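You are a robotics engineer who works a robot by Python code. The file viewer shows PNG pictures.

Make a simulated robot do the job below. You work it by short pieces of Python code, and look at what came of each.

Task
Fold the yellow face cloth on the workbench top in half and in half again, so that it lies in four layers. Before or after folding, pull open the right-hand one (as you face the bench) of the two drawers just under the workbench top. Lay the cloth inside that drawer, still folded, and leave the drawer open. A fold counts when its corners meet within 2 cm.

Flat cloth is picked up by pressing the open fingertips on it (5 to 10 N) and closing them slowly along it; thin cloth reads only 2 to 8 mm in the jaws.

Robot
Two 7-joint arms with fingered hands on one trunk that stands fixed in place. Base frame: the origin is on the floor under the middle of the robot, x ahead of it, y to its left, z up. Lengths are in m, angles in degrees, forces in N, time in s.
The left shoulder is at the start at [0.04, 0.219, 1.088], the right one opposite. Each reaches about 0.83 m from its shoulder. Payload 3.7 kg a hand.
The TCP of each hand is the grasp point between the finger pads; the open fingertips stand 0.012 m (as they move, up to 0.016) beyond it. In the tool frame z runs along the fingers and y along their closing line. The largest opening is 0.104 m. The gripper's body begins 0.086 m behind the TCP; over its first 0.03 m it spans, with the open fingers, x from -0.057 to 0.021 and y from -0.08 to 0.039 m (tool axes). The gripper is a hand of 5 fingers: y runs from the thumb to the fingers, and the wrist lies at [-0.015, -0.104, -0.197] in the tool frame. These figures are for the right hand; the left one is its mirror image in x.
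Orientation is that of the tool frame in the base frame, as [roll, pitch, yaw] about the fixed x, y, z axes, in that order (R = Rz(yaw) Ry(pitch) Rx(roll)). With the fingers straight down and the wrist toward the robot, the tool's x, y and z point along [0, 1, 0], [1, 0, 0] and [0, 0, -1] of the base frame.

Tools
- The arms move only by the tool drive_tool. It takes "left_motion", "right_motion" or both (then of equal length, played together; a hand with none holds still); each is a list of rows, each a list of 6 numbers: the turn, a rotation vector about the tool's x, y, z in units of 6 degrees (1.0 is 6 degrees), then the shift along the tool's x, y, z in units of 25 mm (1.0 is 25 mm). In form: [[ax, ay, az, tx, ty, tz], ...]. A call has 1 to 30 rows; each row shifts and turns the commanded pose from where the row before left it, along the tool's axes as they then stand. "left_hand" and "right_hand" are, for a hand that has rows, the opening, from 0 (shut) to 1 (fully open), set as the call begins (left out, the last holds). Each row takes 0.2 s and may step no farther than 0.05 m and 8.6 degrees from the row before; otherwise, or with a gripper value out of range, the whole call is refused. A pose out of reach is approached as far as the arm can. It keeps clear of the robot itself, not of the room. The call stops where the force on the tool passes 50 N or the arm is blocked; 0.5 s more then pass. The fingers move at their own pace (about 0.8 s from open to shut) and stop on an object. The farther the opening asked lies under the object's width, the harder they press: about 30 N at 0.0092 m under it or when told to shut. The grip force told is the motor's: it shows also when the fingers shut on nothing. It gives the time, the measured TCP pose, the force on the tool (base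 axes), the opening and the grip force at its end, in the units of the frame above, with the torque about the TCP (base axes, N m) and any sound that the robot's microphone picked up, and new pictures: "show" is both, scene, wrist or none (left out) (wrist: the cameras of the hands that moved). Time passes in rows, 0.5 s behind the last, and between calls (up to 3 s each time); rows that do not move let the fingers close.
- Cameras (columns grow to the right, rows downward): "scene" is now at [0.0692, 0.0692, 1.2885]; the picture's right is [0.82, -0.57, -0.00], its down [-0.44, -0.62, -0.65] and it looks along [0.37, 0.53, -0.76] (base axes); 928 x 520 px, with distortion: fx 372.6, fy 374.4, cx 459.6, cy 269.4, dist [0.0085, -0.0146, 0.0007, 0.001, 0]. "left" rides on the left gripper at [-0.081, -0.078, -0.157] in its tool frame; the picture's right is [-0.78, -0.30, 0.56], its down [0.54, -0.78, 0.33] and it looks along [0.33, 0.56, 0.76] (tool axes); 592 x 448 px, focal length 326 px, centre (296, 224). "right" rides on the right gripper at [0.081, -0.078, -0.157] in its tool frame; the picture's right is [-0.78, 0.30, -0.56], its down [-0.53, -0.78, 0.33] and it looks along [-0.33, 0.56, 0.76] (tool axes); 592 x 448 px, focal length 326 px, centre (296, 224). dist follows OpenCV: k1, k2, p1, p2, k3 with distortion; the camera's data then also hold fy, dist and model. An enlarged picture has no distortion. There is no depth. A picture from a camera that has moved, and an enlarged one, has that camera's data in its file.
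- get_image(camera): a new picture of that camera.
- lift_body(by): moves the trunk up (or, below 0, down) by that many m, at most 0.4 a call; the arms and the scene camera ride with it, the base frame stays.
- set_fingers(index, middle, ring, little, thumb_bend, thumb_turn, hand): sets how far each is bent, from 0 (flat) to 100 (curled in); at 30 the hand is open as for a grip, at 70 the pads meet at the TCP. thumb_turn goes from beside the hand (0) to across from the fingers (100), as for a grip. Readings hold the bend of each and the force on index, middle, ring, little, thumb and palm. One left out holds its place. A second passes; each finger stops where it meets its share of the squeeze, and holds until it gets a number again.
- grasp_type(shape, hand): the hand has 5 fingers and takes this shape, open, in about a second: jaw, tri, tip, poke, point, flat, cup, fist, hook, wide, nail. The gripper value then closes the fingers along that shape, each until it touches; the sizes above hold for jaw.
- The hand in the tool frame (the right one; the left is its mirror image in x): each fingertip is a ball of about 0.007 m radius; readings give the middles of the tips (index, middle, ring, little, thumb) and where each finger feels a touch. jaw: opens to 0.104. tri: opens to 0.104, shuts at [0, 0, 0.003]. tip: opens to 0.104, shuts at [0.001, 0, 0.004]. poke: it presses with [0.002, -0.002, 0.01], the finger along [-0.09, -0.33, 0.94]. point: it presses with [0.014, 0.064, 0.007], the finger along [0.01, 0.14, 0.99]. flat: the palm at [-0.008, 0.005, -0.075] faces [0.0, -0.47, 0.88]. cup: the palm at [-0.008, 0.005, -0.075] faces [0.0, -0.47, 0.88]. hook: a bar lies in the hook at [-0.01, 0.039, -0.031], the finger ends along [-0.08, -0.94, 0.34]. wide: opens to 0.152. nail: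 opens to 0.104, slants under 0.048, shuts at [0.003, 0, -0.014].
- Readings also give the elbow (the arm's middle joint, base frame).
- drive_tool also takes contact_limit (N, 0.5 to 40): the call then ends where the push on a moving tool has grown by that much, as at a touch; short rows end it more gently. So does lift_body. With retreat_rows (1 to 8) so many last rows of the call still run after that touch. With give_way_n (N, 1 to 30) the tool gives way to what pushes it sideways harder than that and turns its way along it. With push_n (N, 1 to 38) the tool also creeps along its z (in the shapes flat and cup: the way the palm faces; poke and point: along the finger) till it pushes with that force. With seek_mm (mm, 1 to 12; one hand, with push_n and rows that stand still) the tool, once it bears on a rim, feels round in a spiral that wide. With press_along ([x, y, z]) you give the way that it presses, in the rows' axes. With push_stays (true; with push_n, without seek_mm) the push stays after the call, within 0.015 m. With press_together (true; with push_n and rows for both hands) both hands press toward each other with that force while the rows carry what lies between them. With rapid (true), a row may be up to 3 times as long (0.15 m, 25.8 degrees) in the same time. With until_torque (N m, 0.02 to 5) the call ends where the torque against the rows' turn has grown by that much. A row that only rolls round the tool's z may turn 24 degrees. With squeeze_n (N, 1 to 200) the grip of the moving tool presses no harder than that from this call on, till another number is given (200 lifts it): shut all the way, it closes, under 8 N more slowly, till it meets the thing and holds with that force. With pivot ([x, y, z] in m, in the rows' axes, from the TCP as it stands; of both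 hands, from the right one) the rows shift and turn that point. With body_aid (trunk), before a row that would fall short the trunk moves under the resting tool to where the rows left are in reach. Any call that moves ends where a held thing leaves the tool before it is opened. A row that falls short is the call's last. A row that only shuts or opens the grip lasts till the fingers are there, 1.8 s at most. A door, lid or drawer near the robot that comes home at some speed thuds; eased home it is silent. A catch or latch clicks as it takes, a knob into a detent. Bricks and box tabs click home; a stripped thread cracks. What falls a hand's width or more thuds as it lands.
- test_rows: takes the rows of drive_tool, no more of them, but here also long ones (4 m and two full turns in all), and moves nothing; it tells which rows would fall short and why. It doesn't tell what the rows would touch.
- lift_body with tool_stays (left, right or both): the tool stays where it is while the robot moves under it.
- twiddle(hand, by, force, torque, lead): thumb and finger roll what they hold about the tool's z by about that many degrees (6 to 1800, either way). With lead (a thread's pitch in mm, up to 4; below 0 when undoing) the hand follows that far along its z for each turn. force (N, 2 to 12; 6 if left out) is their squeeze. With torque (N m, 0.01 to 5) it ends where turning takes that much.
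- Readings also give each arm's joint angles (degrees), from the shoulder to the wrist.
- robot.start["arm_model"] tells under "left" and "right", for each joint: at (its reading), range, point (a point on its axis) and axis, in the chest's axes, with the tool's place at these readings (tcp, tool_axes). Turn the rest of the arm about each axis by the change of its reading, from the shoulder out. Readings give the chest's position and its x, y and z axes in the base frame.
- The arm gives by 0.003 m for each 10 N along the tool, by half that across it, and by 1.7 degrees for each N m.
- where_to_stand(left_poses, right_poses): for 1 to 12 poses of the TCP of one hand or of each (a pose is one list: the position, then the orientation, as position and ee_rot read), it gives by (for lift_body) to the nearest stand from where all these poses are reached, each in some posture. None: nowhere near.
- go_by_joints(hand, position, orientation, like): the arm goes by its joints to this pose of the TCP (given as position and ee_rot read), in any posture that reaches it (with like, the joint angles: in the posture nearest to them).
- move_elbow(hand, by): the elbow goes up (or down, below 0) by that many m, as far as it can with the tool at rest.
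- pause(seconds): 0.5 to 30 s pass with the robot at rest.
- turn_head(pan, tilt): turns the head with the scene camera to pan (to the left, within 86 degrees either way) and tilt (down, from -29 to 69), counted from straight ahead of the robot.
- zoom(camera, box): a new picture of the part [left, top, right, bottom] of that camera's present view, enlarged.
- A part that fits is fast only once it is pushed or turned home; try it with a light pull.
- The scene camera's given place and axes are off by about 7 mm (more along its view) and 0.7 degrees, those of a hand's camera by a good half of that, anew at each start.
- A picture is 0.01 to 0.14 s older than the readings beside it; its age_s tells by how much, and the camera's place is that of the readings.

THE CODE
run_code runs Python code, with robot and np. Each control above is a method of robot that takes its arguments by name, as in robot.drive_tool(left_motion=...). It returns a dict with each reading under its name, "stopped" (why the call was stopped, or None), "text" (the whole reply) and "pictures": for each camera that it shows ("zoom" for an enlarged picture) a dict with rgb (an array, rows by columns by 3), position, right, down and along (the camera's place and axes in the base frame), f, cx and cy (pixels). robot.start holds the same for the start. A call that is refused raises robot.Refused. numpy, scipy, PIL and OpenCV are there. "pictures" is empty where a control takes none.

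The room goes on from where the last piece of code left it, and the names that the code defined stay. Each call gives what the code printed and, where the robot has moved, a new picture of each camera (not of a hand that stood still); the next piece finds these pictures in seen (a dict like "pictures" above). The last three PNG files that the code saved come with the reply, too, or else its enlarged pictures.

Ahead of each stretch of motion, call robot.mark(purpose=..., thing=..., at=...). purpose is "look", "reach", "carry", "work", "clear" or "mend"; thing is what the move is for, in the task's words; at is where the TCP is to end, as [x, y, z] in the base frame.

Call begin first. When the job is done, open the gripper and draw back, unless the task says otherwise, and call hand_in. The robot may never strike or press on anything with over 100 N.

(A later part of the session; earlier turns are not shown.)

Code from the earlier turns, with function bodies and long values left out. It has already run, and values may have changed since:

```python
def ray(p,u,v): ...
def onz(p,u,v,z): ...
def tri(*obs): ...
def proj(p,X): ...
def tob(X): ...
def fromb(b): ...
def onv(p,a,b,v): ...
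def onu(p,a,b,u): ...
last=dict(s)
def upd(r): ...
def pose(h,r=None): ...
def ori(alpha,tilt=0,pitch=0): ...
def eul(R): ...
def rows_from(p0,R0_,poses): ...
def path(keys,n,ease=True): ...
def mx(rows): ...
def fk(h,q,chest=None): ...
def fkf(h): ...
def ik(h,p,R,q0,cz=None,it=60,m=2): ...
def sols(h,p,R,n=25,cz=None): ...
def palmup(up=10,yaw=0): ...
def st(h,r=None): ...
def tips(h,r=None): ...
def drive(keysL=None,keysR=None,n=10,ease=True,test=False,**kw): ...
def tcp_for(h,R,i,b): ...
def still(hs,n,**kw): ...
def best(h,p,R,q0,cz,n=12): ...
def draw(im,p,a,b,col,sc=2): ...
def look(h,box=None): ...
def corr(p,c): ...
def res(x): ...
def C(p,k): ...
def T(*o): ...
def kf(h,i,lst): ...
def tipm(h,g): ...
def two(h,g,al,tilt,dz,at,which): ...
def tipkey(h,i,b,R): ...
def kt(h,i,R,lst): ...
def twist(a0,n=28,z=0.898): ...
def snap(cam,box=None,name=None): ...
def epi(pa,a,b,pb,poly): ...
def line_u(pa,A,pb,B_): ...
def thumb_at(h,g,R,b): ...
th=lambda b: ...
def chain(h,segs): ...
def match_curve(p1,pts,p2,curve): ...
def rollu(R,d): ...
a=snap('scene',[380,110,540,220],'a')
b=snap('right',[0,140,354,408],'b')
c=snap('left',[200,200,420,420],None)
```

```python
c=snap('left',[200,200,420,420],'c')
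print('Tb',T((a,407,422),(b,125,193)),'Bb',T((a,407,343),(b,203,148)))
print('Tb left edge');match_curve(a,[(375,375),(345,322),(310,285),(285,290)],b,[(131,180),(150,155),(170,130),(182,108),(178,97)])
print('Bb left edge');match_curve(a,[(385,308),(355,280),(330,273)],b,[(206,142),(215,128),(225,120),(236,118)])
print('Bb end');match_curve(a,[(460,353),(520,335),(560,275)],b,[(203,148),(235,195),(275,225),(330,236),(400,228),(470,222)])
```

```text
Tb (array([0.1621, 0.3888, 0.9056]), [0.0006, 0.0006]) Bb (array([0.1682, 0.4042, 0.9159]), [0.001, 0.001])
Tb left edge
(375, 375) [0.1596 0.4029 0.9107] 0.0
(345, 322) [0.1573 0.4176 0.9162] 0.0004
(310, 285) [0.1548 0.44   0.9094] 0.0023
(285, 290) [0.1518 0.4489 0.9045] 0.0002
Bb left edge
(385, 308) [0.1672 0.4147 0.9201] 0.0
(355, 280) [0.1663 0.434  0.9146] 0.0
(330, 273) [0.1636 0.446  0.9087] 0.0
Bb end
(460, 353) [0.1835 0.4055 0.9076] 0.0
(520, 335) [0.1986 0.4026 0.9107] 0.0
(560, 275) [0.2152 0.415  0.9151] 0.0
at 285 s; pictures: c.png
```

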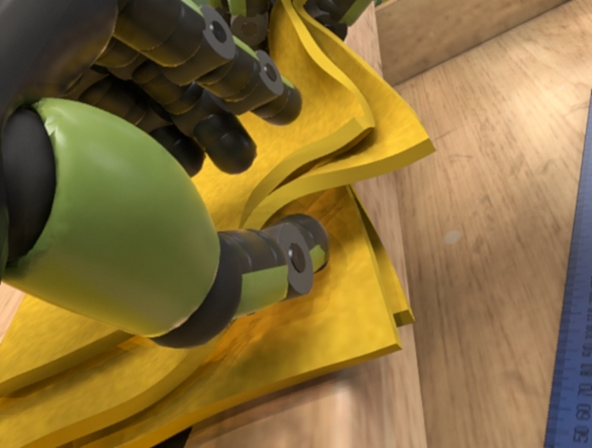

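```python
pL,QL=pose('left')
rows=chain('left',[(tob(pL)+np.array([0.015,-0.002,-0.002]),QL,3)])
t=robot.test_rows(left_motion=rows)['text'].split('\n')[0];print(t)
if t.startswith('every'):
    upd(robot.set_fingers(hand='left',thumb_bend=60,thumb_turn=65,index=58,middle=58));print(last['left_bend'],last['left_fingertips'])
    r=upd(robot.drive_tool(left_motion=rows,squeeze_n=12));st('left');print(last['left_bend'],tips('left'))
    a=snap('scene',[380,110,540,220],'a')
    b=snap('right',[0,140,354,408],'b')
    c=snap('left',[200,200,420,420],'c')
```

```text
every row is in reach
[53.0, 57.0, 61.0, 61.0, 60.0, 95.0] [[-0.0064, 0.0213, 0.0075], [0.011, 0.0234, 0.0041], [0.0268, 0.0194, 0.0005], [0.0418, 0.0212, -0.0117], [-0.011, -0.023, 0.0028]]
left t 289.1 stop None P [0.1848 0.4289 0.9156] z [ 0.62 -0.09 -0.78] y [0.79 0.05 0.62] F [-0.8  0.4  1.2] gap 0.0491 gf 0.0 ff [0.0, 0.1, 0.1, 0.1, 0.1, 0.1] q [-45. 100.  35. 130. -76.   2. 171.] chest 1.0338
[48.0, 57.0, 61.0, 61.0, 60.0, 76.0] [[0.2135 0.4238 0.9308]
 [0.2065 0.4409 0.9267]
 [0.2008 0.4566 0.9244]
 [0.1949 0.4727 0.9334]
 [0.1654 0.3902 0.9055]]
at 289 s; pictures: scene, left, a.png, b.png, c.png
```

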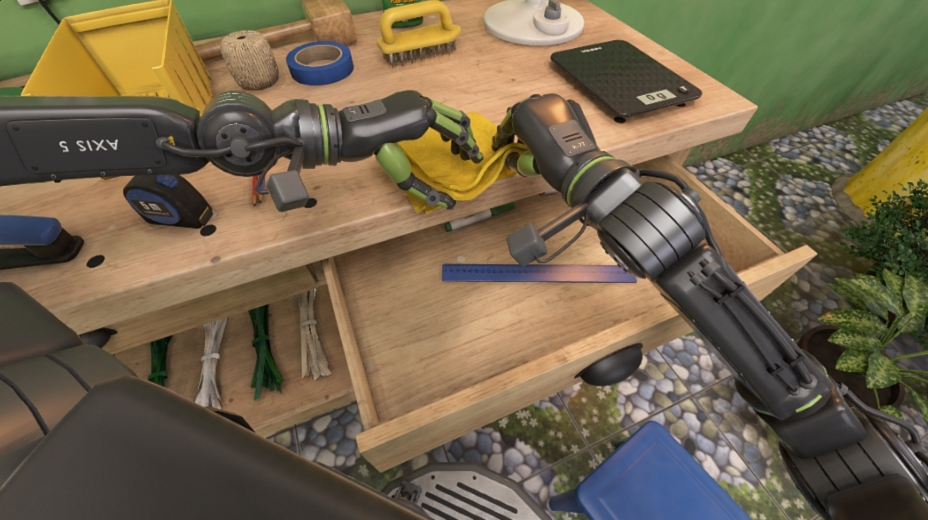

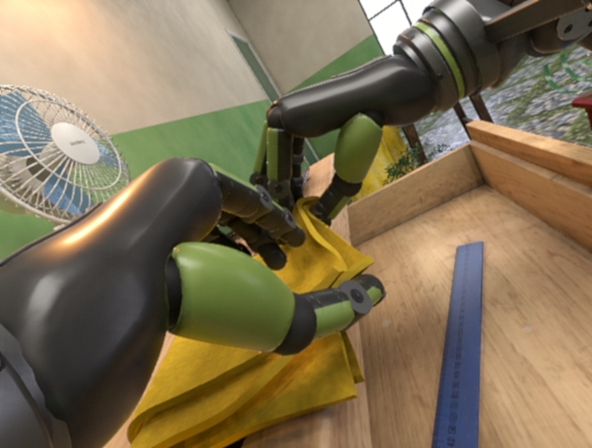

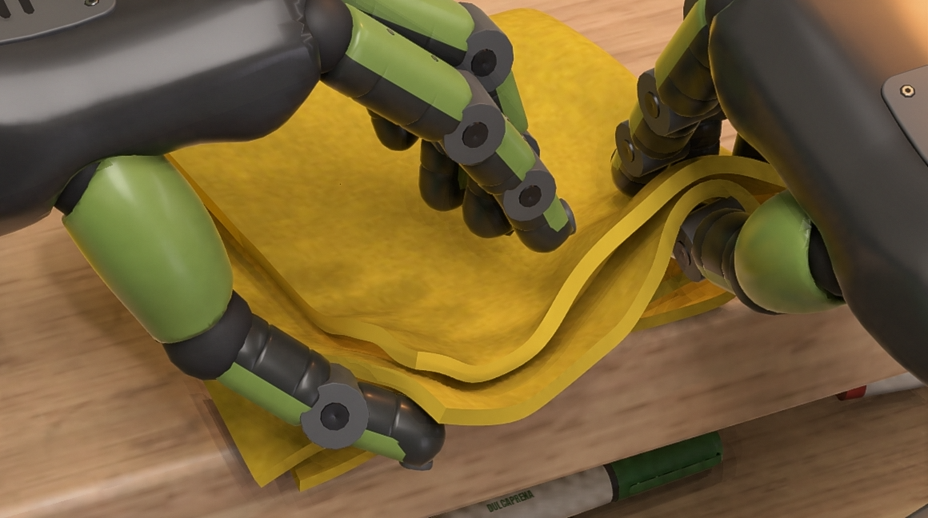

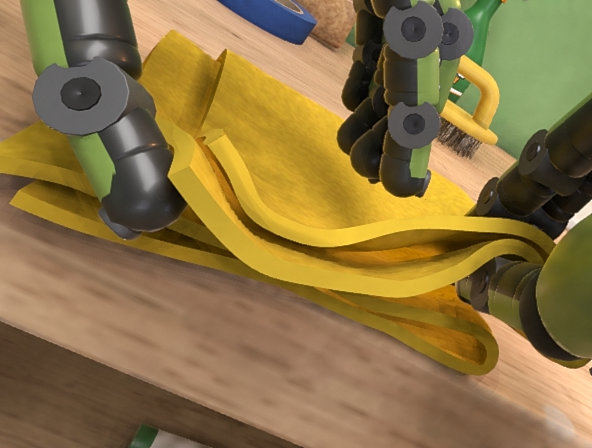

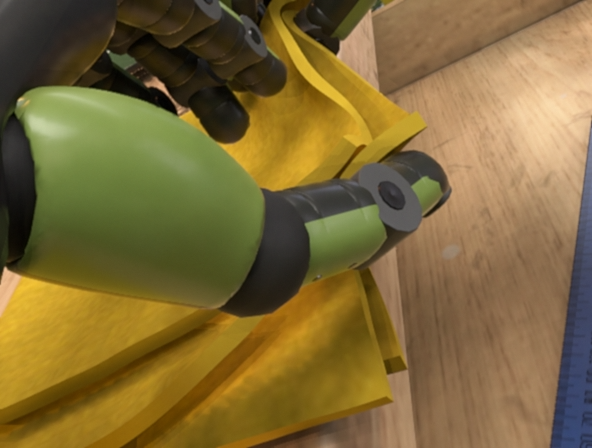

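```python
upd(robot.set_fingers(hand='left',thumb_bend=61,thumb_turn=90,index=60,middle=60));print(last['left_bend'],last['left_fingertips'],tips('left'))
a=snap('scene',[380,110,540,220],'a')
b=snap('right',[0,140,354,408],'b')
c=snap('left',[200,200,420,420],'c')
```

```text
[53.0, 60.0, 61.0, 61.0, 62.0, 93.0] [[-0.0056, 0.0261, 0.0065], [0.0105, 0.0193, 0.0039], [0.0268, 0.0194, 0.0005], [0.0418, 0.0212, -0.0117], [-0.0137, -0.0214, 0.0035]] [[0.2092 0.4242 0.9277]
 [0.2025 0.4401 0.9239]
 [0.2007 0.4566 0.9249]
 [0.1948 0.4728 0.9339]
 [0.1699 0.4139 0.9016]]
at 290 s; pictures: scene, left, a.png, b.png, c.png
```

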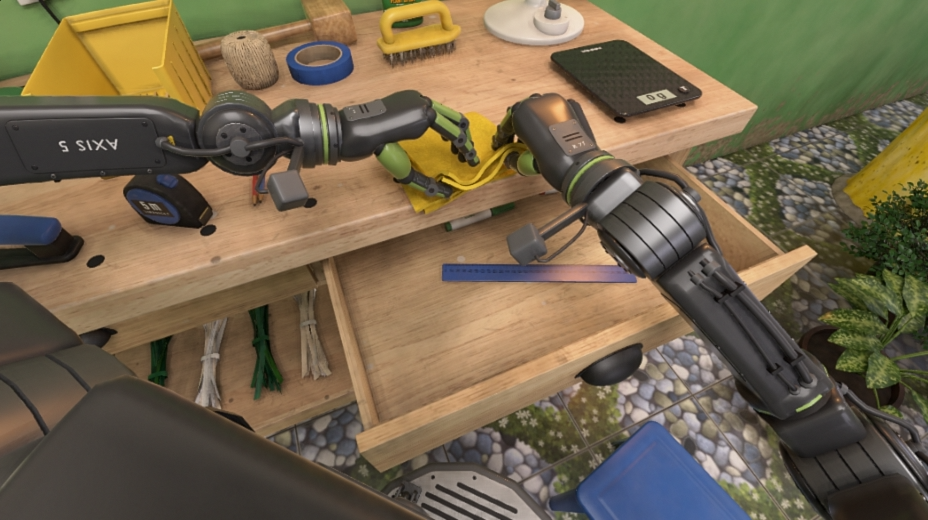

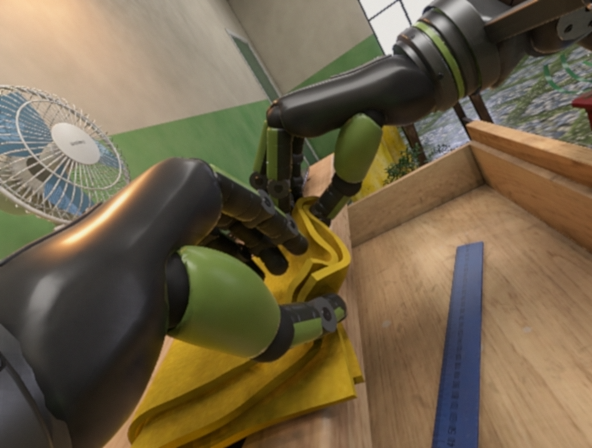

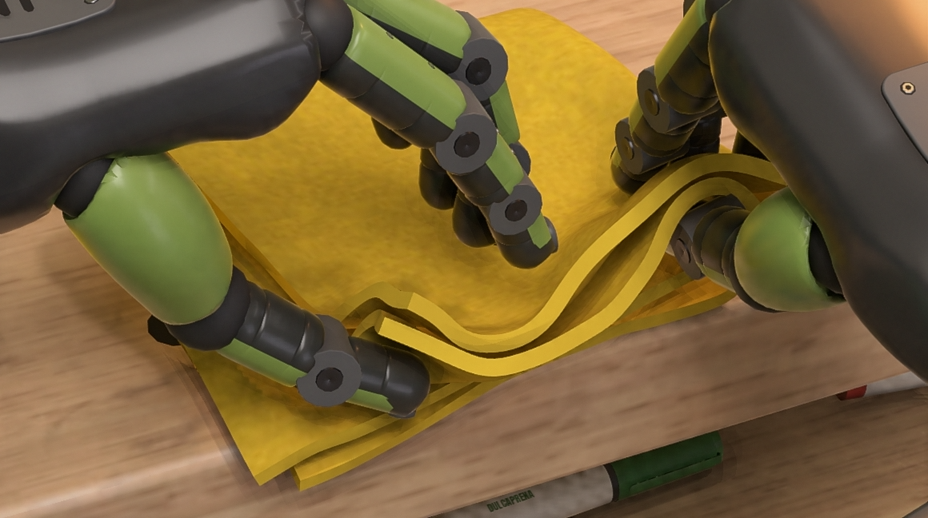

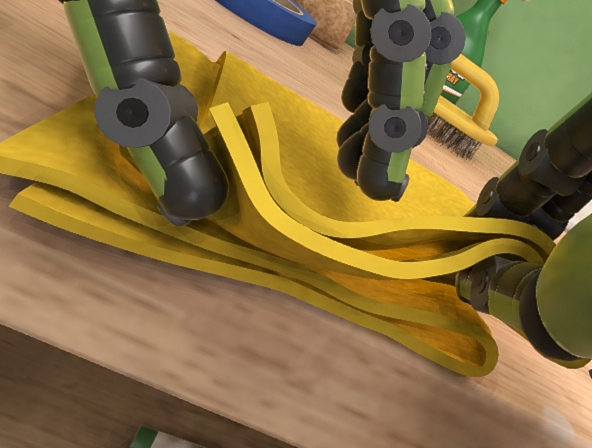

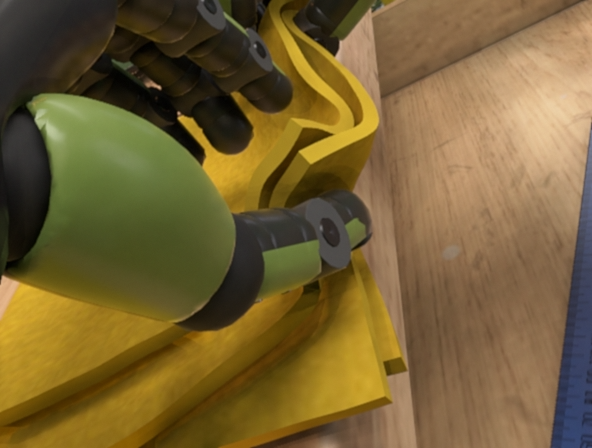

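```python
print('Tb',T((a,380,325),(b,219,106),(c,306,156)),'Bb',T((a,411,301),(b,260,106),(c,296,123)))
print('Tb end');match_curve(a,[(420,346),(460,363),(500,367),(560,345)],b,[(219,106),(245,160),(275,212),(320,248),(390,271),(450,262)])
print('Bb end');match_curve(a,[(440,325),(480,346),(520,340),(560,290)],b,[(260,106),(268,160),(290,205),(335,228),(400,226),(470,224)])
print('Tb left');match_curve(c,[(290,180),(275,205)],a,[(380,325),(372,318),(358,330),(350,340)])
print('Bb left');match_curve(c,[(275,150),(258,180),(256,205)],a,[(411,301),(392,291),(365,300),(345,322)])
print(last['left_fingertips'],tob(pose('left')[0]))
```

```text
Tb (array([0.1644, 0.4087, 0.9257]), [0.0007, 0.0014, 0.0013]) Bb (array([0.1721, 0.4085, 0.9309]), [0.0003, 0.0015, 0.0015])
Tb end
(420, 346) [0.1721 0.4037 0.9207] 0.0
(460, 363) [0.1796 0.396  0.919 ] 0.0
(500, 367) [0.191  0.3974 0.9127] 0.0
(560, 345) [0.2095 0.4012 0.9106] 0.0
Bb end
(440, 325) [0.1821 0.4152 0.9151] 0.0
(480, 346) [0.1886 0.4045 0.9146] 0.0
(520, 340) [0.199  0.4028 0.9145] 0.0
(560, 290) [0.2145 0.4131 0.9176] 0.0001
Tb left
(290, 180) [0.1642 0.4153 0.9231] 0.0001
(275, 205) [0.1669 0.4236 0.9166] 0.0006
Bb left
(275, 150) [0.1701 0.4164 0.9291] 0.0003
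(258, 180) [0.1736 0.4263 0.9213] 0.0009
(256, 205) [0.1766 0.4331 0.914 ] 0.0
[[-0.0056, 0.0261, 0.0065], [0.0105, 0.0193, 0.0039], [0.0268, 0.0194, 0.0005], [0.0418, 0.0212, -0.0117], [-0.0137, -0.0214, 0.0035]] [0.1848 0.429  0.9161]
at 290 s; pictures: none, as the robot has not moved
```

```python
upd(robot.set_fingers(hand='left',thumb_bend=70,thumb_turn=92,index=72,middle=70));print(last['left_bend'],last['left_fingertips'],last['left_finger_gap'],last['left_grasp_force'],tips('left'))
a=snap('scene',[380,110,540,220],'a')
b=snap('right',[0,140,354,408],'b')
c=snap('left',[200,200,420,420],'c')
```

```text
[70.0, 70.0, 61.0, 61.0, 70.0, 96.0] [[-0.0074, 0.0086, 0.0033], [0.0109, 0.0073, 0.0039], [0.0268, 0.0194, 0.0005], [0.0418, 0.0212, -0.0117], [-0.0113, -0.0113, 0.0041]] 0.0041 0.0 [[0.1934 0.4218 0.9195]
 [0.1931 0.4399 0.9163]
 [0.2007 0.4566 0.9248]
 [0.1948 0.4728 0.9338]
 [0.1783 0.4168 0.907 ]]
at 291 s; pictures: scene, left, a.png, b.png, c.png
```

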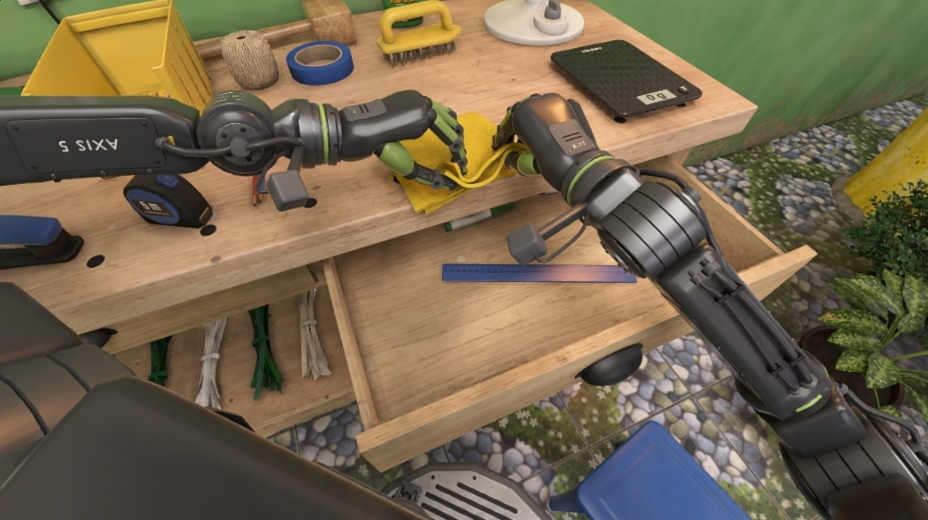

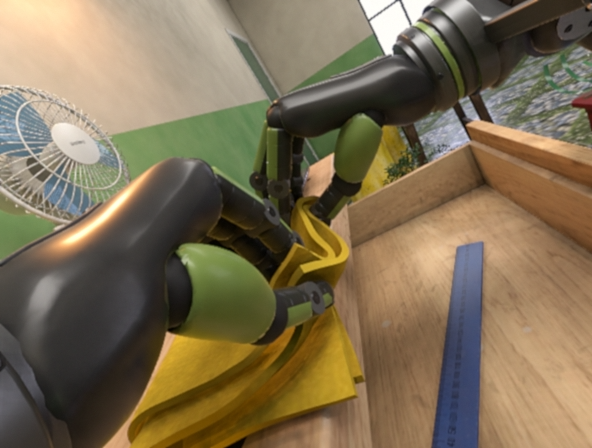

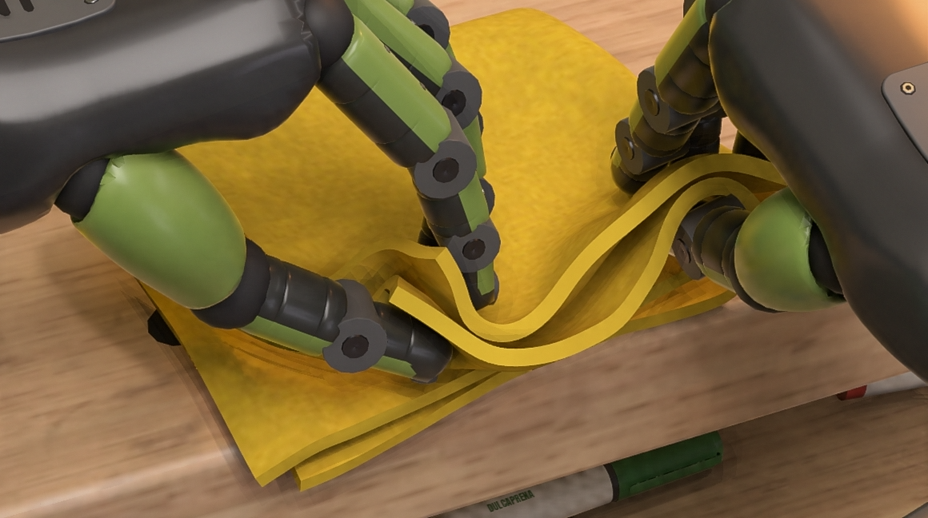

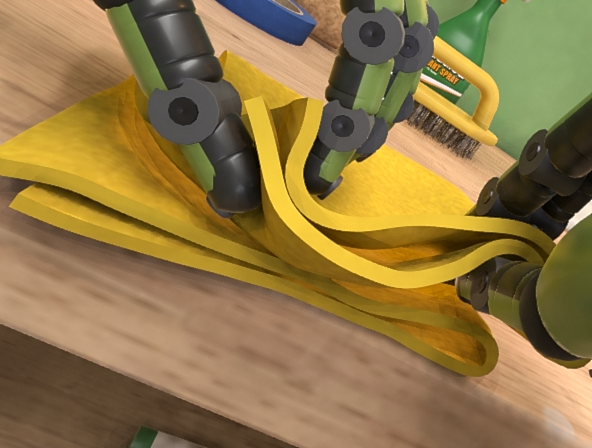

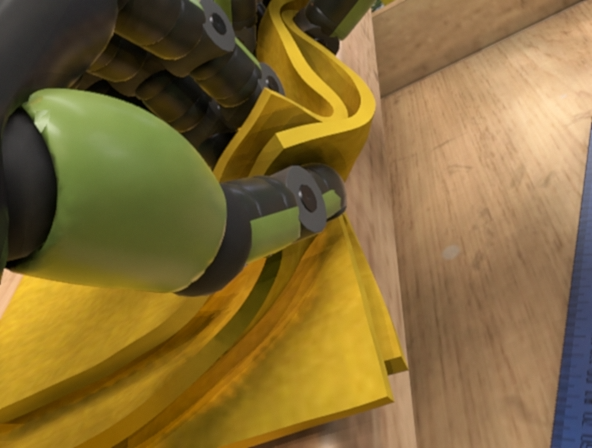

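```python
print('Tb',T((a,394,283),(b,254,100),(c,283,137)),'Bb',T((a,440,252),(b,314,101),(c,268,91)))
upd(robot.set_fingers(hand='left',thumb_bend=73,thumb_turn=96,index=75,middle=72));print(last['left_bend'],last['left_fingertips'],last['left_finger_gap'],last['left_grasp_force'],last['left_finger forces'],tips('left'))
a=snap('scene',[380,110,540,220],'a')
b=snap('right',[0,140,354,408],'b')
c=snap('left',[200,200,420,420],'c')
```

```text
Tb (array([0.1701, 0.4138, 0.9307]), [0.002, 0.0023, 0.0011]) Bb (array([0.1818, 0.4136, 0.9382]), [0.0007, 0.002, 0.0015])
[70.0, 72.0, 61.0, 61.0, 69.0, 97.0] [[-0.0063, 0.0068, 0.0024], [0.0103, 0.0031, 0.0015], [0.0268, 0.0194, 0.0005], [0.0418, 0.0212, -0.0117], [-0.0083, -0.01, 0.0025]] 0.0023 0.0 [0.0, 0.1, 0.0, 0.1, 0.0, 0.0] [[0.1916 0.423  0.919 ]
 [0.1883 0.4393 0.9156]
 [0.2008 0.4567 0.9247]
 [0.1948 0.4729 0.9338]
 [0.1784 0.42   0.9088]]
at 292 s; pictures: scene, a.png, b.png, c.png
```

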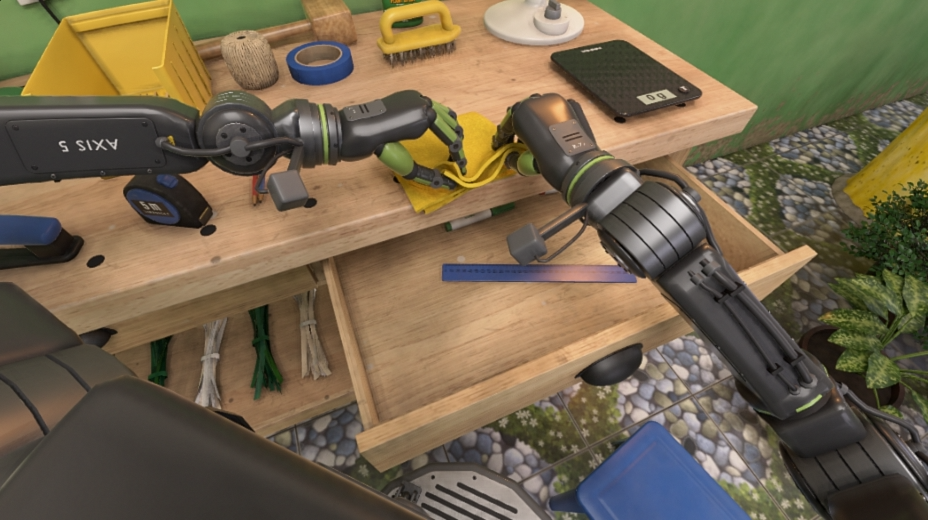

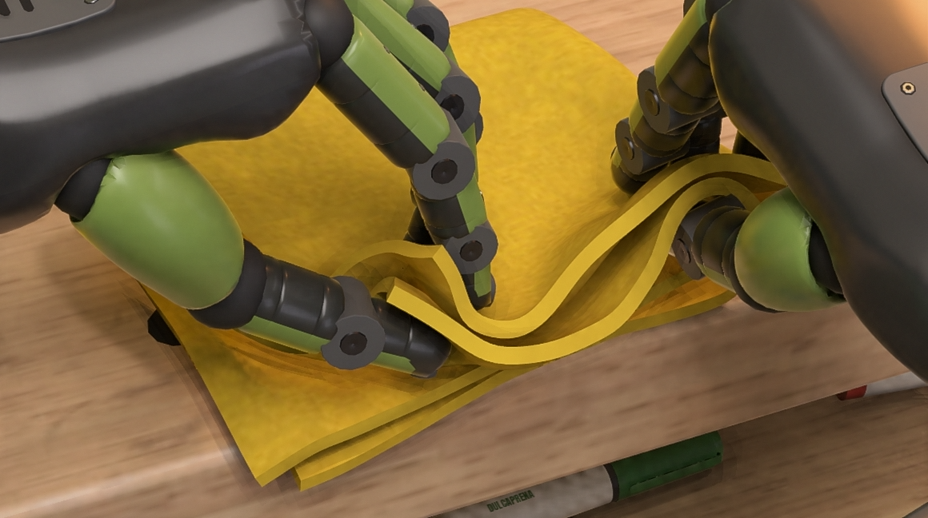

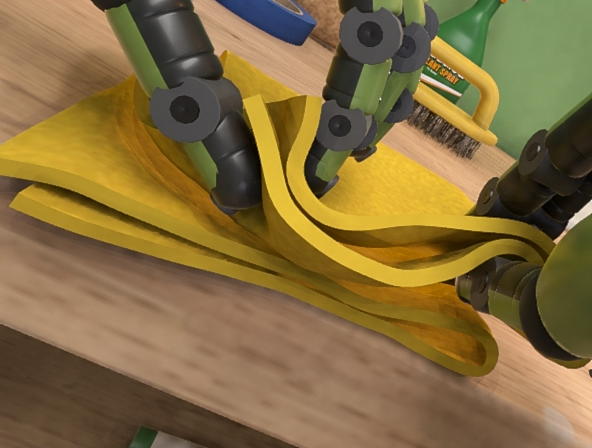

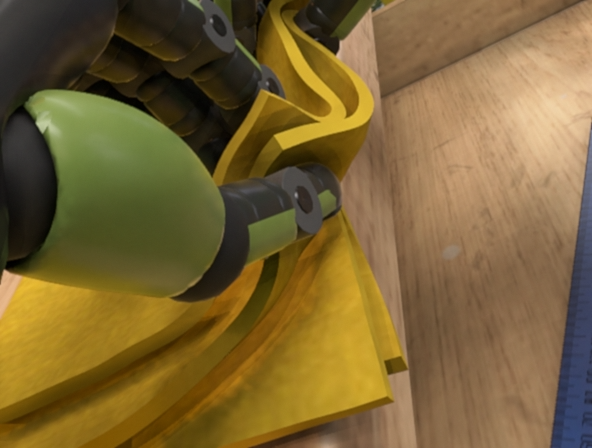

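```python
def pinch_off(h):
    f=np.array(last[h+'_fingertips'],float);
    return (f[0]+f[4])/2 if h=='left' else ((f[0]*0.6+f[1]*0.4)+f[4])/2
oL,oR=pinch_off('left'),pinch_off('right');print(oL,oR)
def atL(b,R): return np.array(b)-tob(R@oL)
def atR(b,R): return np.array(b)-tob(R@oR)
pL,QL=pose('left');pR,QR=pose('right');print(tob(pL+QL@oL),tob(pR+QR@oR))
def mk(l,r):
    return [(t,atL(b,R),R) for t,b,R in l],[(t,atR(b,R),R) for t,b,R in r]
for al,pit,ro in [(0,-38,6),(0,-38,25),(0,-30,20),(5,-38,20),(0,-45,30),(-5,-38,30)]:
    def RLf(s): return rollu(ori(al*s,0,-38+(pit+38)*s),6+(ro-6)*s)
    L=[(0.3,(0.166,0.455,0.962),RLf(0.3)),(0.65,(0.156,0.51,1.0),RLf(0.65)),(1,(0.153,0.563,1.014),RLf(1))]
    Rr=[(0.3,(0.246,0.468,0.958),ori(92,0,-42)),(0.65,(0.238,0.525,0.993),ori(92,0,-31)),(1,(0.235,0.583,1.003),ori(92,0,-20))]
    kL,kR=mk(L,Rr);print(al,pit,ro)
    a_={h+'_motion':rows_from(*pose(h),path([(0,*pose(h))]+[(t,fromb(b_),R) for t,b_,R in k],16,True)) for h,k in (('left',kL),('right',kR))}
    print('  ',robot.test_rows(**a_)['text'].split('\n')[0][:200])
```

```text
[-0.0073 -0.0016  0.0024] [-0.0006 -0.0035  0.0046]
[0.185  0.4215 0.9139] [0.2591 0.4395 0.9175]
0 -38 6
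   every row is in reach
0 -38 25
   every row is in reach
0 -30 20
   every row is in reach
5 -38 20
   every row is in reach
0 -45 30
   every row is in reach
-5 -38 30
   every row is in reach
at 292 s; pictures: scene
```

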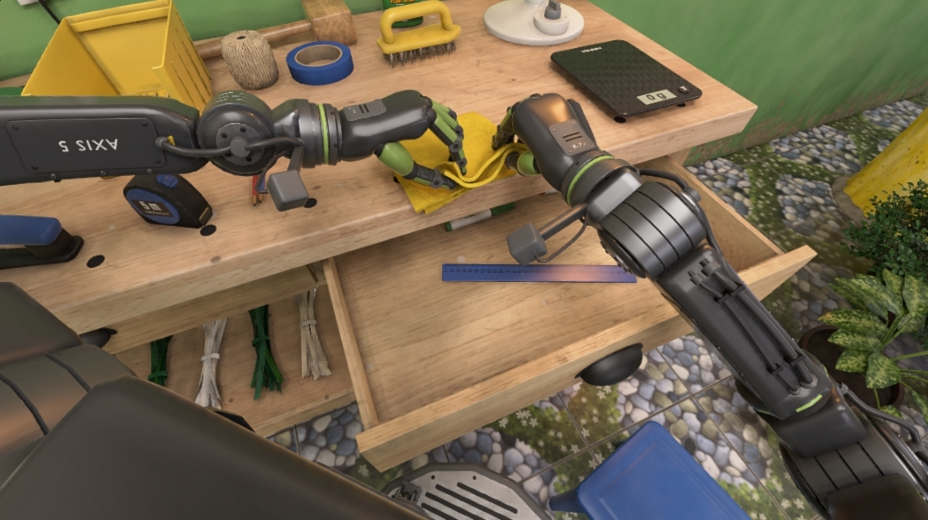

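```python
def RLf(ro,pit=-38): return rollu(ori(0,0,pit),ro)
kL,kR=mk([(0.5,(0.170,0.445,0.948),RLf(10)),(1,(0.160,0.478,0.980),RLf(16))],[(0.5,(0.248,0.459,0.946),ori(92,0,-44)),(1,(0.241,0.492,0.974),ori(92,0,-38))])
robot.mark(purpose='work',thing='yellow face cloth',at=list(fromb((0.155,0.426,0.91))))
drive(keysL=kL,keysR=kR,n=9)
print(tob(np.array(last['left_elbow'])),tob(np.array(last['right_elbow'])))
a=snap('scene',[360,60,560,220],'a')
```

```text
left t 294.8 stop None P [0.1609 0.4853 0.9795] z [ 0.61 -0.21 -0.76] y [0.79 0.17 0.59] F [-0.1  0.4  0.5] gap 0.0027 gf 0.1 ff [0.0, 0.0, 0.0, 0.1, 0.1, 0.0] q [-46.  95.  51. 118. -40.  24. 148.] chest 1.0338
right t 294.8 stop None P [0.2403 0.4919 0.9794] z [-0.02  0.61 -0.79] y [-0.03  0.79  0.61] F [ 0.4 -1.6  0.5] gap 0.0004 gf 7.6 ff [0.0, 0.1, 0.1, 0.0, 0.1, 0.1] q [ 66.   4. -55. 100.  28. -59.  33.] chest 1.0338
["left joints allow a turn about the tool's z of: [330.0, 0.0]", "right joints allow a turn about the tool's z of: [60.0, -150.0]"]
[-0.3231  0.4337  1.0506] [0.3946 0.0756 0.9176]
at 295 s; pictures: scene, right, left, a.png
```

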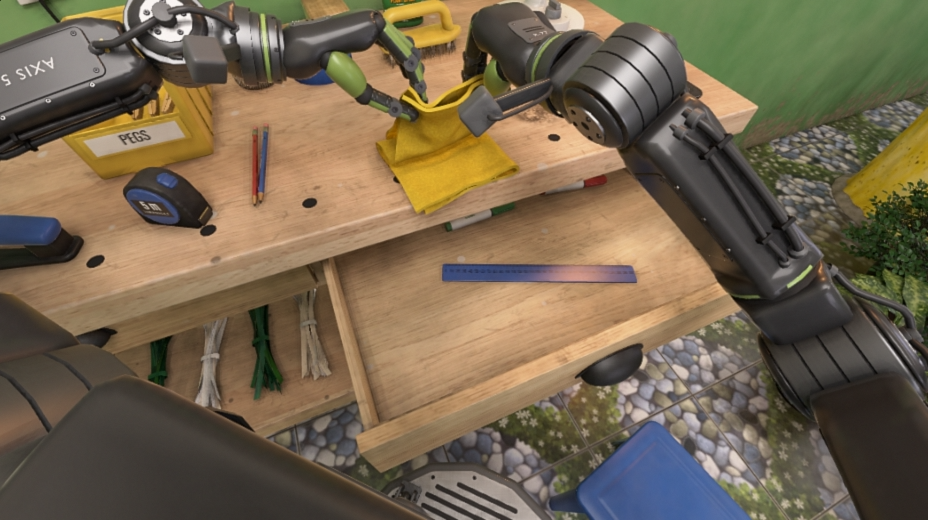

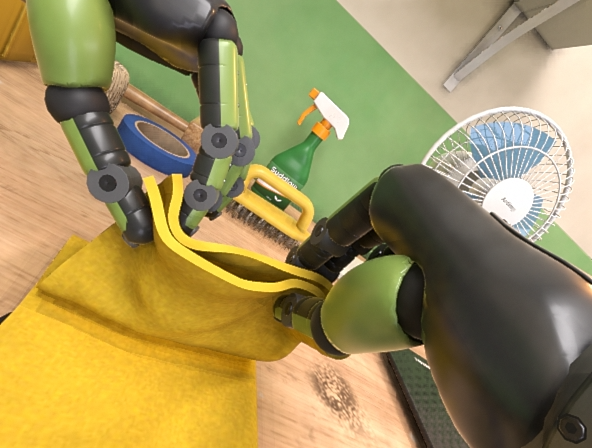

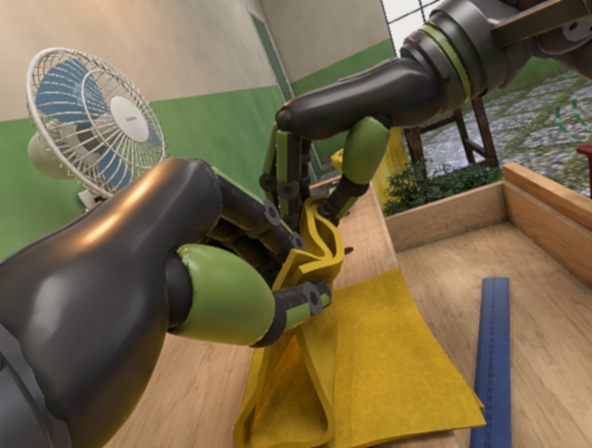

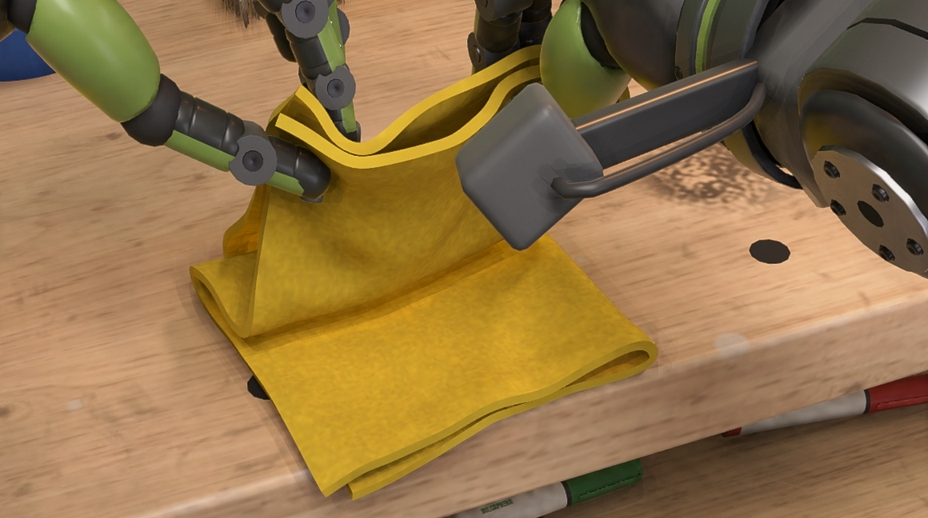

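```python
kL,kR=mk([(0.5,(0.155,0.518,1.003),RLf(24)),(1,(0.153,0.566,1.012),RLf(30))],[(0.5,(0.237,0.535,0.997),ori(92,0,-29)),(1,(0.235,0.587,1.003),ori(92,0,-22))])
drive(keysL=kL,keysR=kR,n=9)
print(tob(np.array(last['left_elbow'])),tob(np.array(last['right_elbow'])))
a=snap('scene',[340,40,560,220],'a')
```

```text
left t 297.2 stop None P [0.1521 0.574  1.012 ] z [ 0.62 -0.4  -0.67] y [0.78 0.31 0.53] F [ 2.2 -0.2 -0.7] gap 0.0026 gf 0.0 ff [0.0, 0.0, 0.0, 0.0, 0.1, 0.1] q [-49. 104.  49.  92.  -8.  42. 134.] chest 1.0358
right t 297.2 stop None P [0.2345 0.5899 1.0097] z [-0.01  0.38 -0.93] y [-0.03  0.93  0.38] F [-0.6 -0.8  0. ] gap 0.0004 gf 7.7 ff [0.0, 0.0, 0.0, 0.0, 0.0, 0.0] q [ 94. -12. -70.  55.  61. -52.  24.] chest 1.0358
["left joints allow a turn about the tool's z of: [90.0, -20.0]", "right joints allow a turn about the tool's z of: [50.0, -40.0]"]
[-0.2869  0.4531  1.0881] [0.3402 0.1466 1.0645]
at 297 s; pictures: scene, right, left, a.png
```

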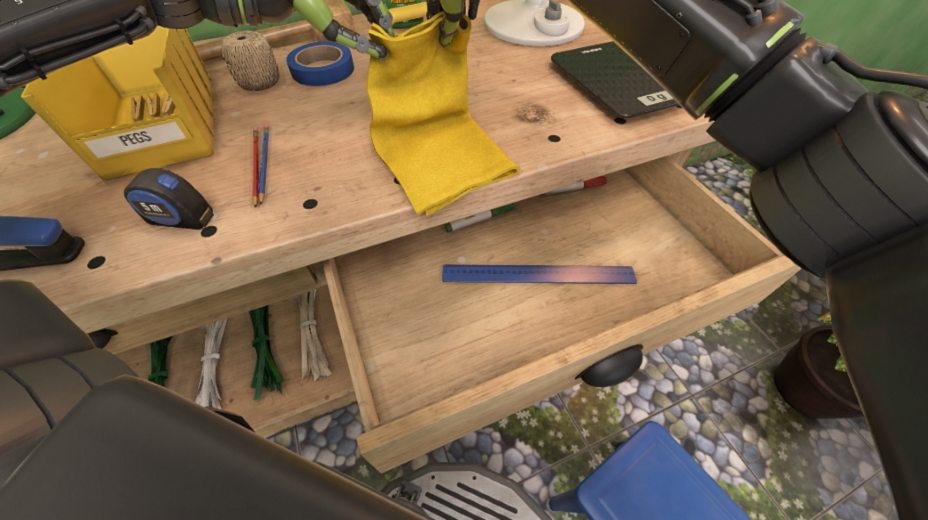

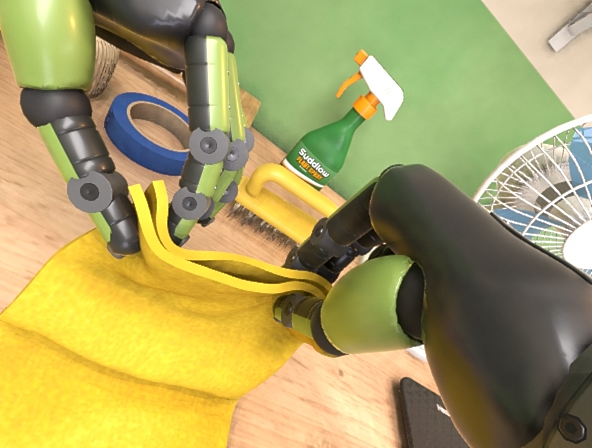

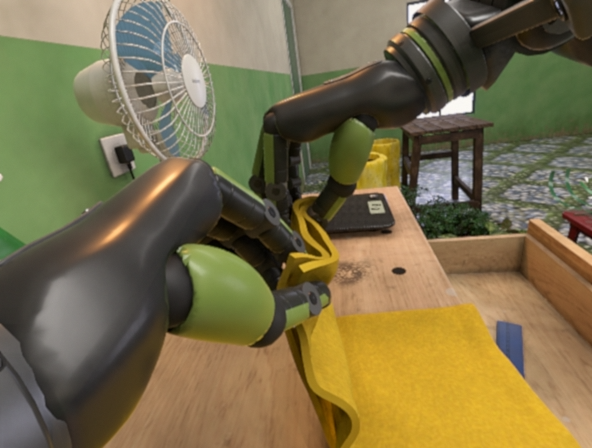

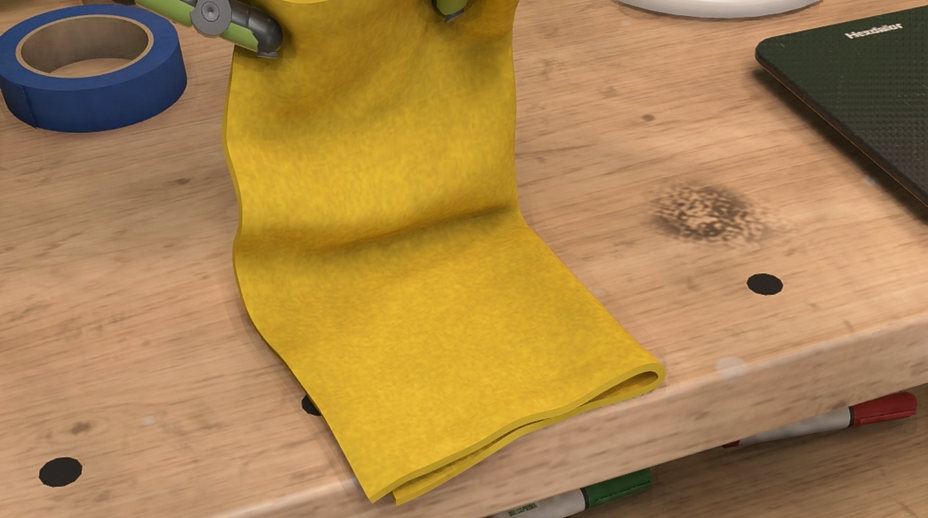

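```python
pr=snap('right',None,None)
print('kink',T((a,521,212),(pr,236,400)))
for z in (0.885,0.895): print(z,tob(onz(a,521,212,z)).round(4),'tube end',tob(onz(a,663,375,z)).round(4),'left',tob(onz(a,250,310,z)).round(4))
print('Ta',tob(onz(a,371,500,0.883)),'Ba',tob(onz(a,396,503,0.879)))
```

```text
kink (array([0.2712, 0.5774, 0.8889]), [0.0019, 0.0019])
0.885 [0.2761 0.584  0.885 ] tube end [0.2827 0.4337 0.885 ] left [0.1169 0.5563 0.885 ]
0.895 [0.2692 0.569  0.895 ] tube end [0.2756 0.4233 0.895 ] left [0.1148 0.5421 0.895 ]
Ta [0.1298 0.4112 0.883 ] Ba [0.1401 0.4092 0.879 ]
at 297 s; pictures: none, as the robot has not moved
```

```python
kL,kR=mk([(0.33,(0.154,0.497,0.997),RLf(22)),(0.62,(0.155,0.455,0.964),RLf(14)),(0.85,(0.155,0.435,0.932),RLf(8)),(1,(0.155,0.429,0.914),RLf(4))],
         [(0.33,(0.236,0.515,0.990),ori(92,0,-33)),(0.62,(0.237,0.474,0.960),ori(92,0,-42)),(0.85,(0.237,0.454,0.932),ori(92,0,-48)),(1,(0.237,0.448,0.917),ori(92,0,-50))])
a_={h+'_motion':rows_from(*pose(h),path([(0,*pose(h))]+[(t,fromb(b_),R) for t,b_,R in k],18,True)) for h,k in (('left',kL),('right',kR))}
t=robot.test_rows(**a_)['text'].split('\n')[0];print(t)
if t.startswith('every'):
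    drive(keysL=kL,keysR=kR,n=18)
    print(tob(np.array(last['left_elbow'])),tob(np.array(last['right_elbow'])))
    a=snap('scene',[360,100,540,225],'a')
    b=snap('right',[0,140,354,408],'b')
    c=snap('left',[120,200,420,448],'c')
```

```text
every row is in reach
left t 301.6 stop None P [0.1535 0.4372 0.9146] z [ 0.61 -0.05 -0.79] y [0.79 0.04 0.61] F [ 0.1  0.2 -0.6] gap 0.0024 gf 0.0 ff [0.0, 0.1, 0.1, 0.1, 0.0, 0.0] q [-42.  89.  36. 132. -75.  12. 163.] chest 1.0349
right t 301.6 stop None P [0.236  0.4455 0.9213] z [-0.02  0.77 -0.64] y [-0.02  0.64  0.77] F [-0.6  0.  -0.5] gap 0.0004 gf 7.2 ff [0.1, 0.0, 0.1, 0.2, 0.1, 0.0] q [ 64.  20. -76. 114.  -2. -44.  67.] chest 1.0349
["left joints allow a turn about the tool's z of: [0.0, 0.0]", "right joints allow a turn about the tool's z of: [80.0, -190.0]"]
[-0.34    0.4212  1.0314] [0.4453 0.0037 0.9083]
at 302 s; pictures: scene, right, left, a.png, b.png, c.png
```

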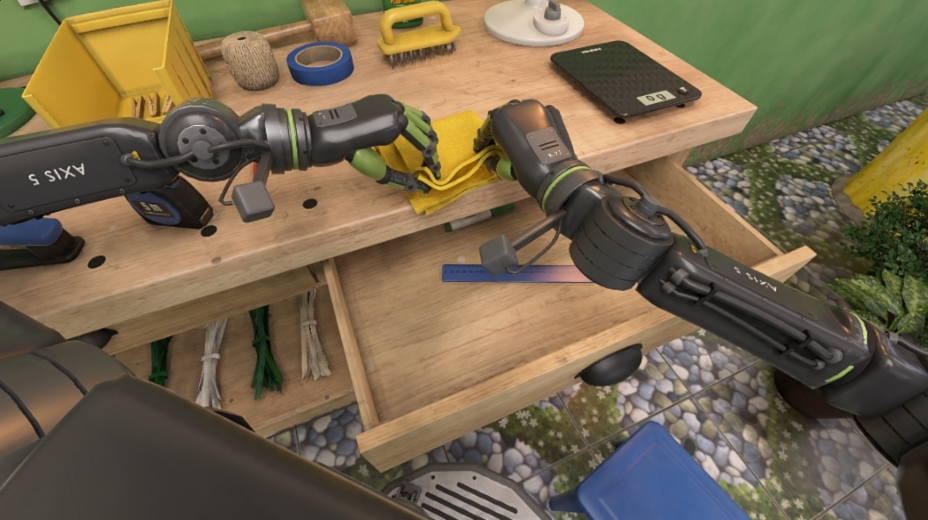

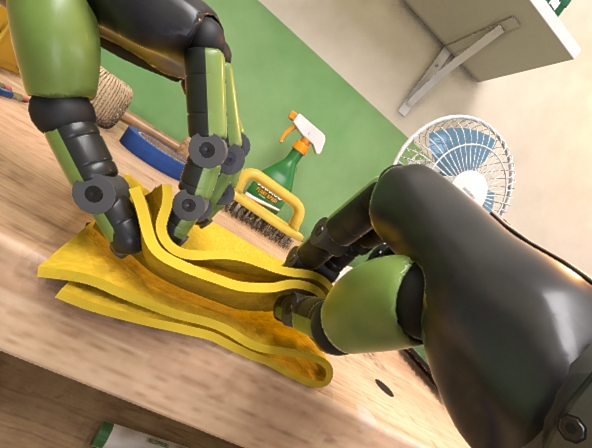

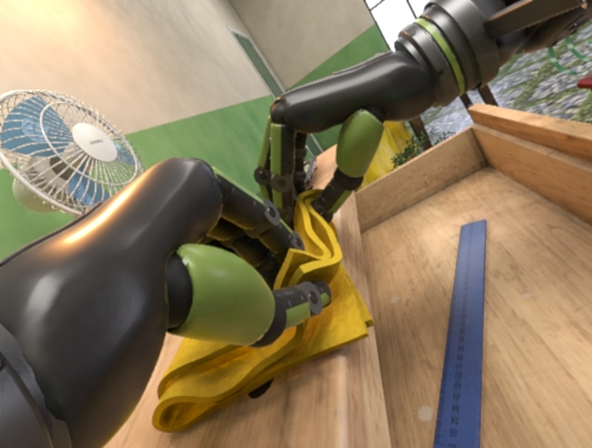

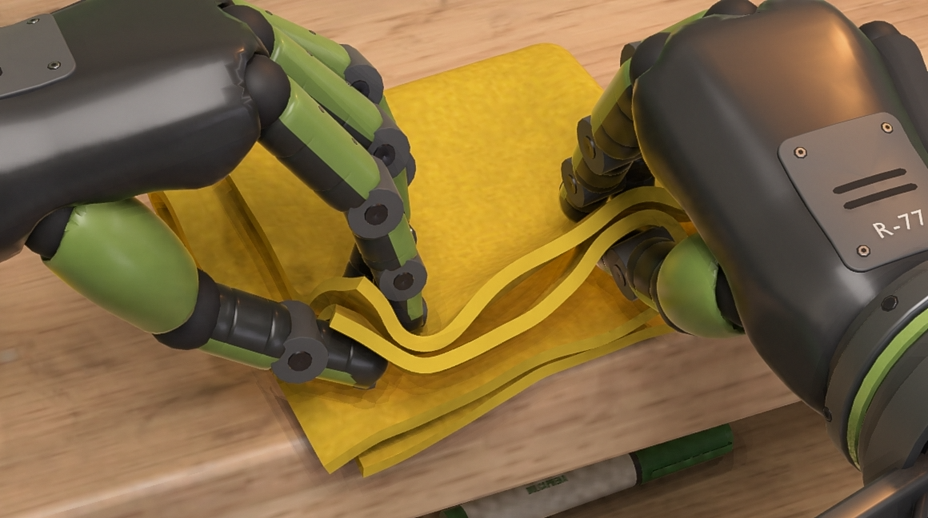

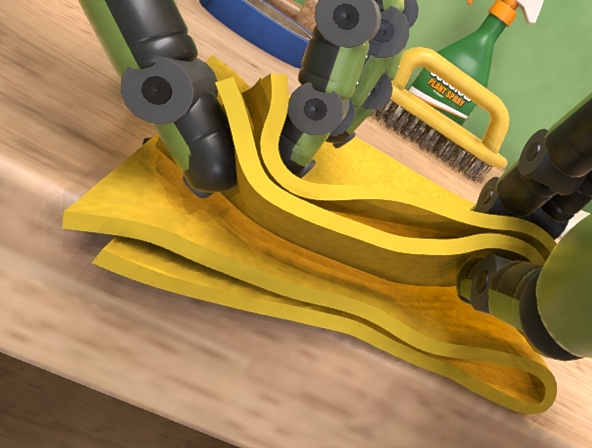

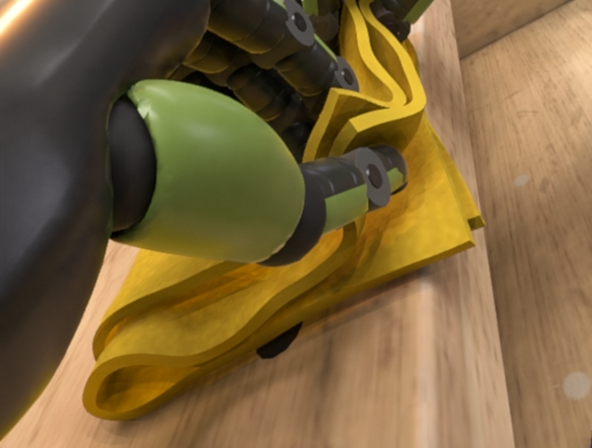

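```python
R0=RLf(4)
w1=thumb_at('left',0.45,R0,(0.134,0.424,0.908))
w2=thumb_at('left',0.45,ori(0,0,-36),(0.108,0.422,0.907))
print(w1,w2,tob(pose('left')[0]))
rows=chain('left',[(w1,R0,2),(w2,ori(0,0,-36),3),((0.105,0.44,0.965),ori(-3,0,-26),4),((0.095,0.48,1.0),ori(-8,0,-14),4)])
t=robot.test_rows(left_motion=rows)['text'].split('\n')[0];print(t)
if t.startswith('every'):
    robot.mark(purpose='clear',thing='yellow face cloth',at=list(fromb((0.095,0.48,1.0))))
    r=upd(robot.drive_tool(left_motion=rows,left_hand=0.45));st('left');print(tob(np.array(last['left_elbow'])))
    a=snap('scene',[360,100,540,225],'a')
    b=snap('right',[0,140,354,408],'b')
```

```text
[0.1568 0.4255 0.9293] [0.1316 0.422  0.9275] [0.1535 0.4372 0.9146]
every row is in reach
left t 304.7 stop None P [0.0943 0.4806 1.0007] z [ 0.24 -0.04 -0.97] y [ 0.96 -0.13  0.25] F [ 0.7  0.1 -0.6] gap 0.0477 gf 0.1 ff [0.1, 0.0, 0.0, 0.0, 0.0, 0.0] q [-39.  97.  63. 114. -57.  60. 158.] chest 1.0299
[-0.3171  0.4339  1.0714]
at 305 s; pictures: scene, left, a.png, b.png
```

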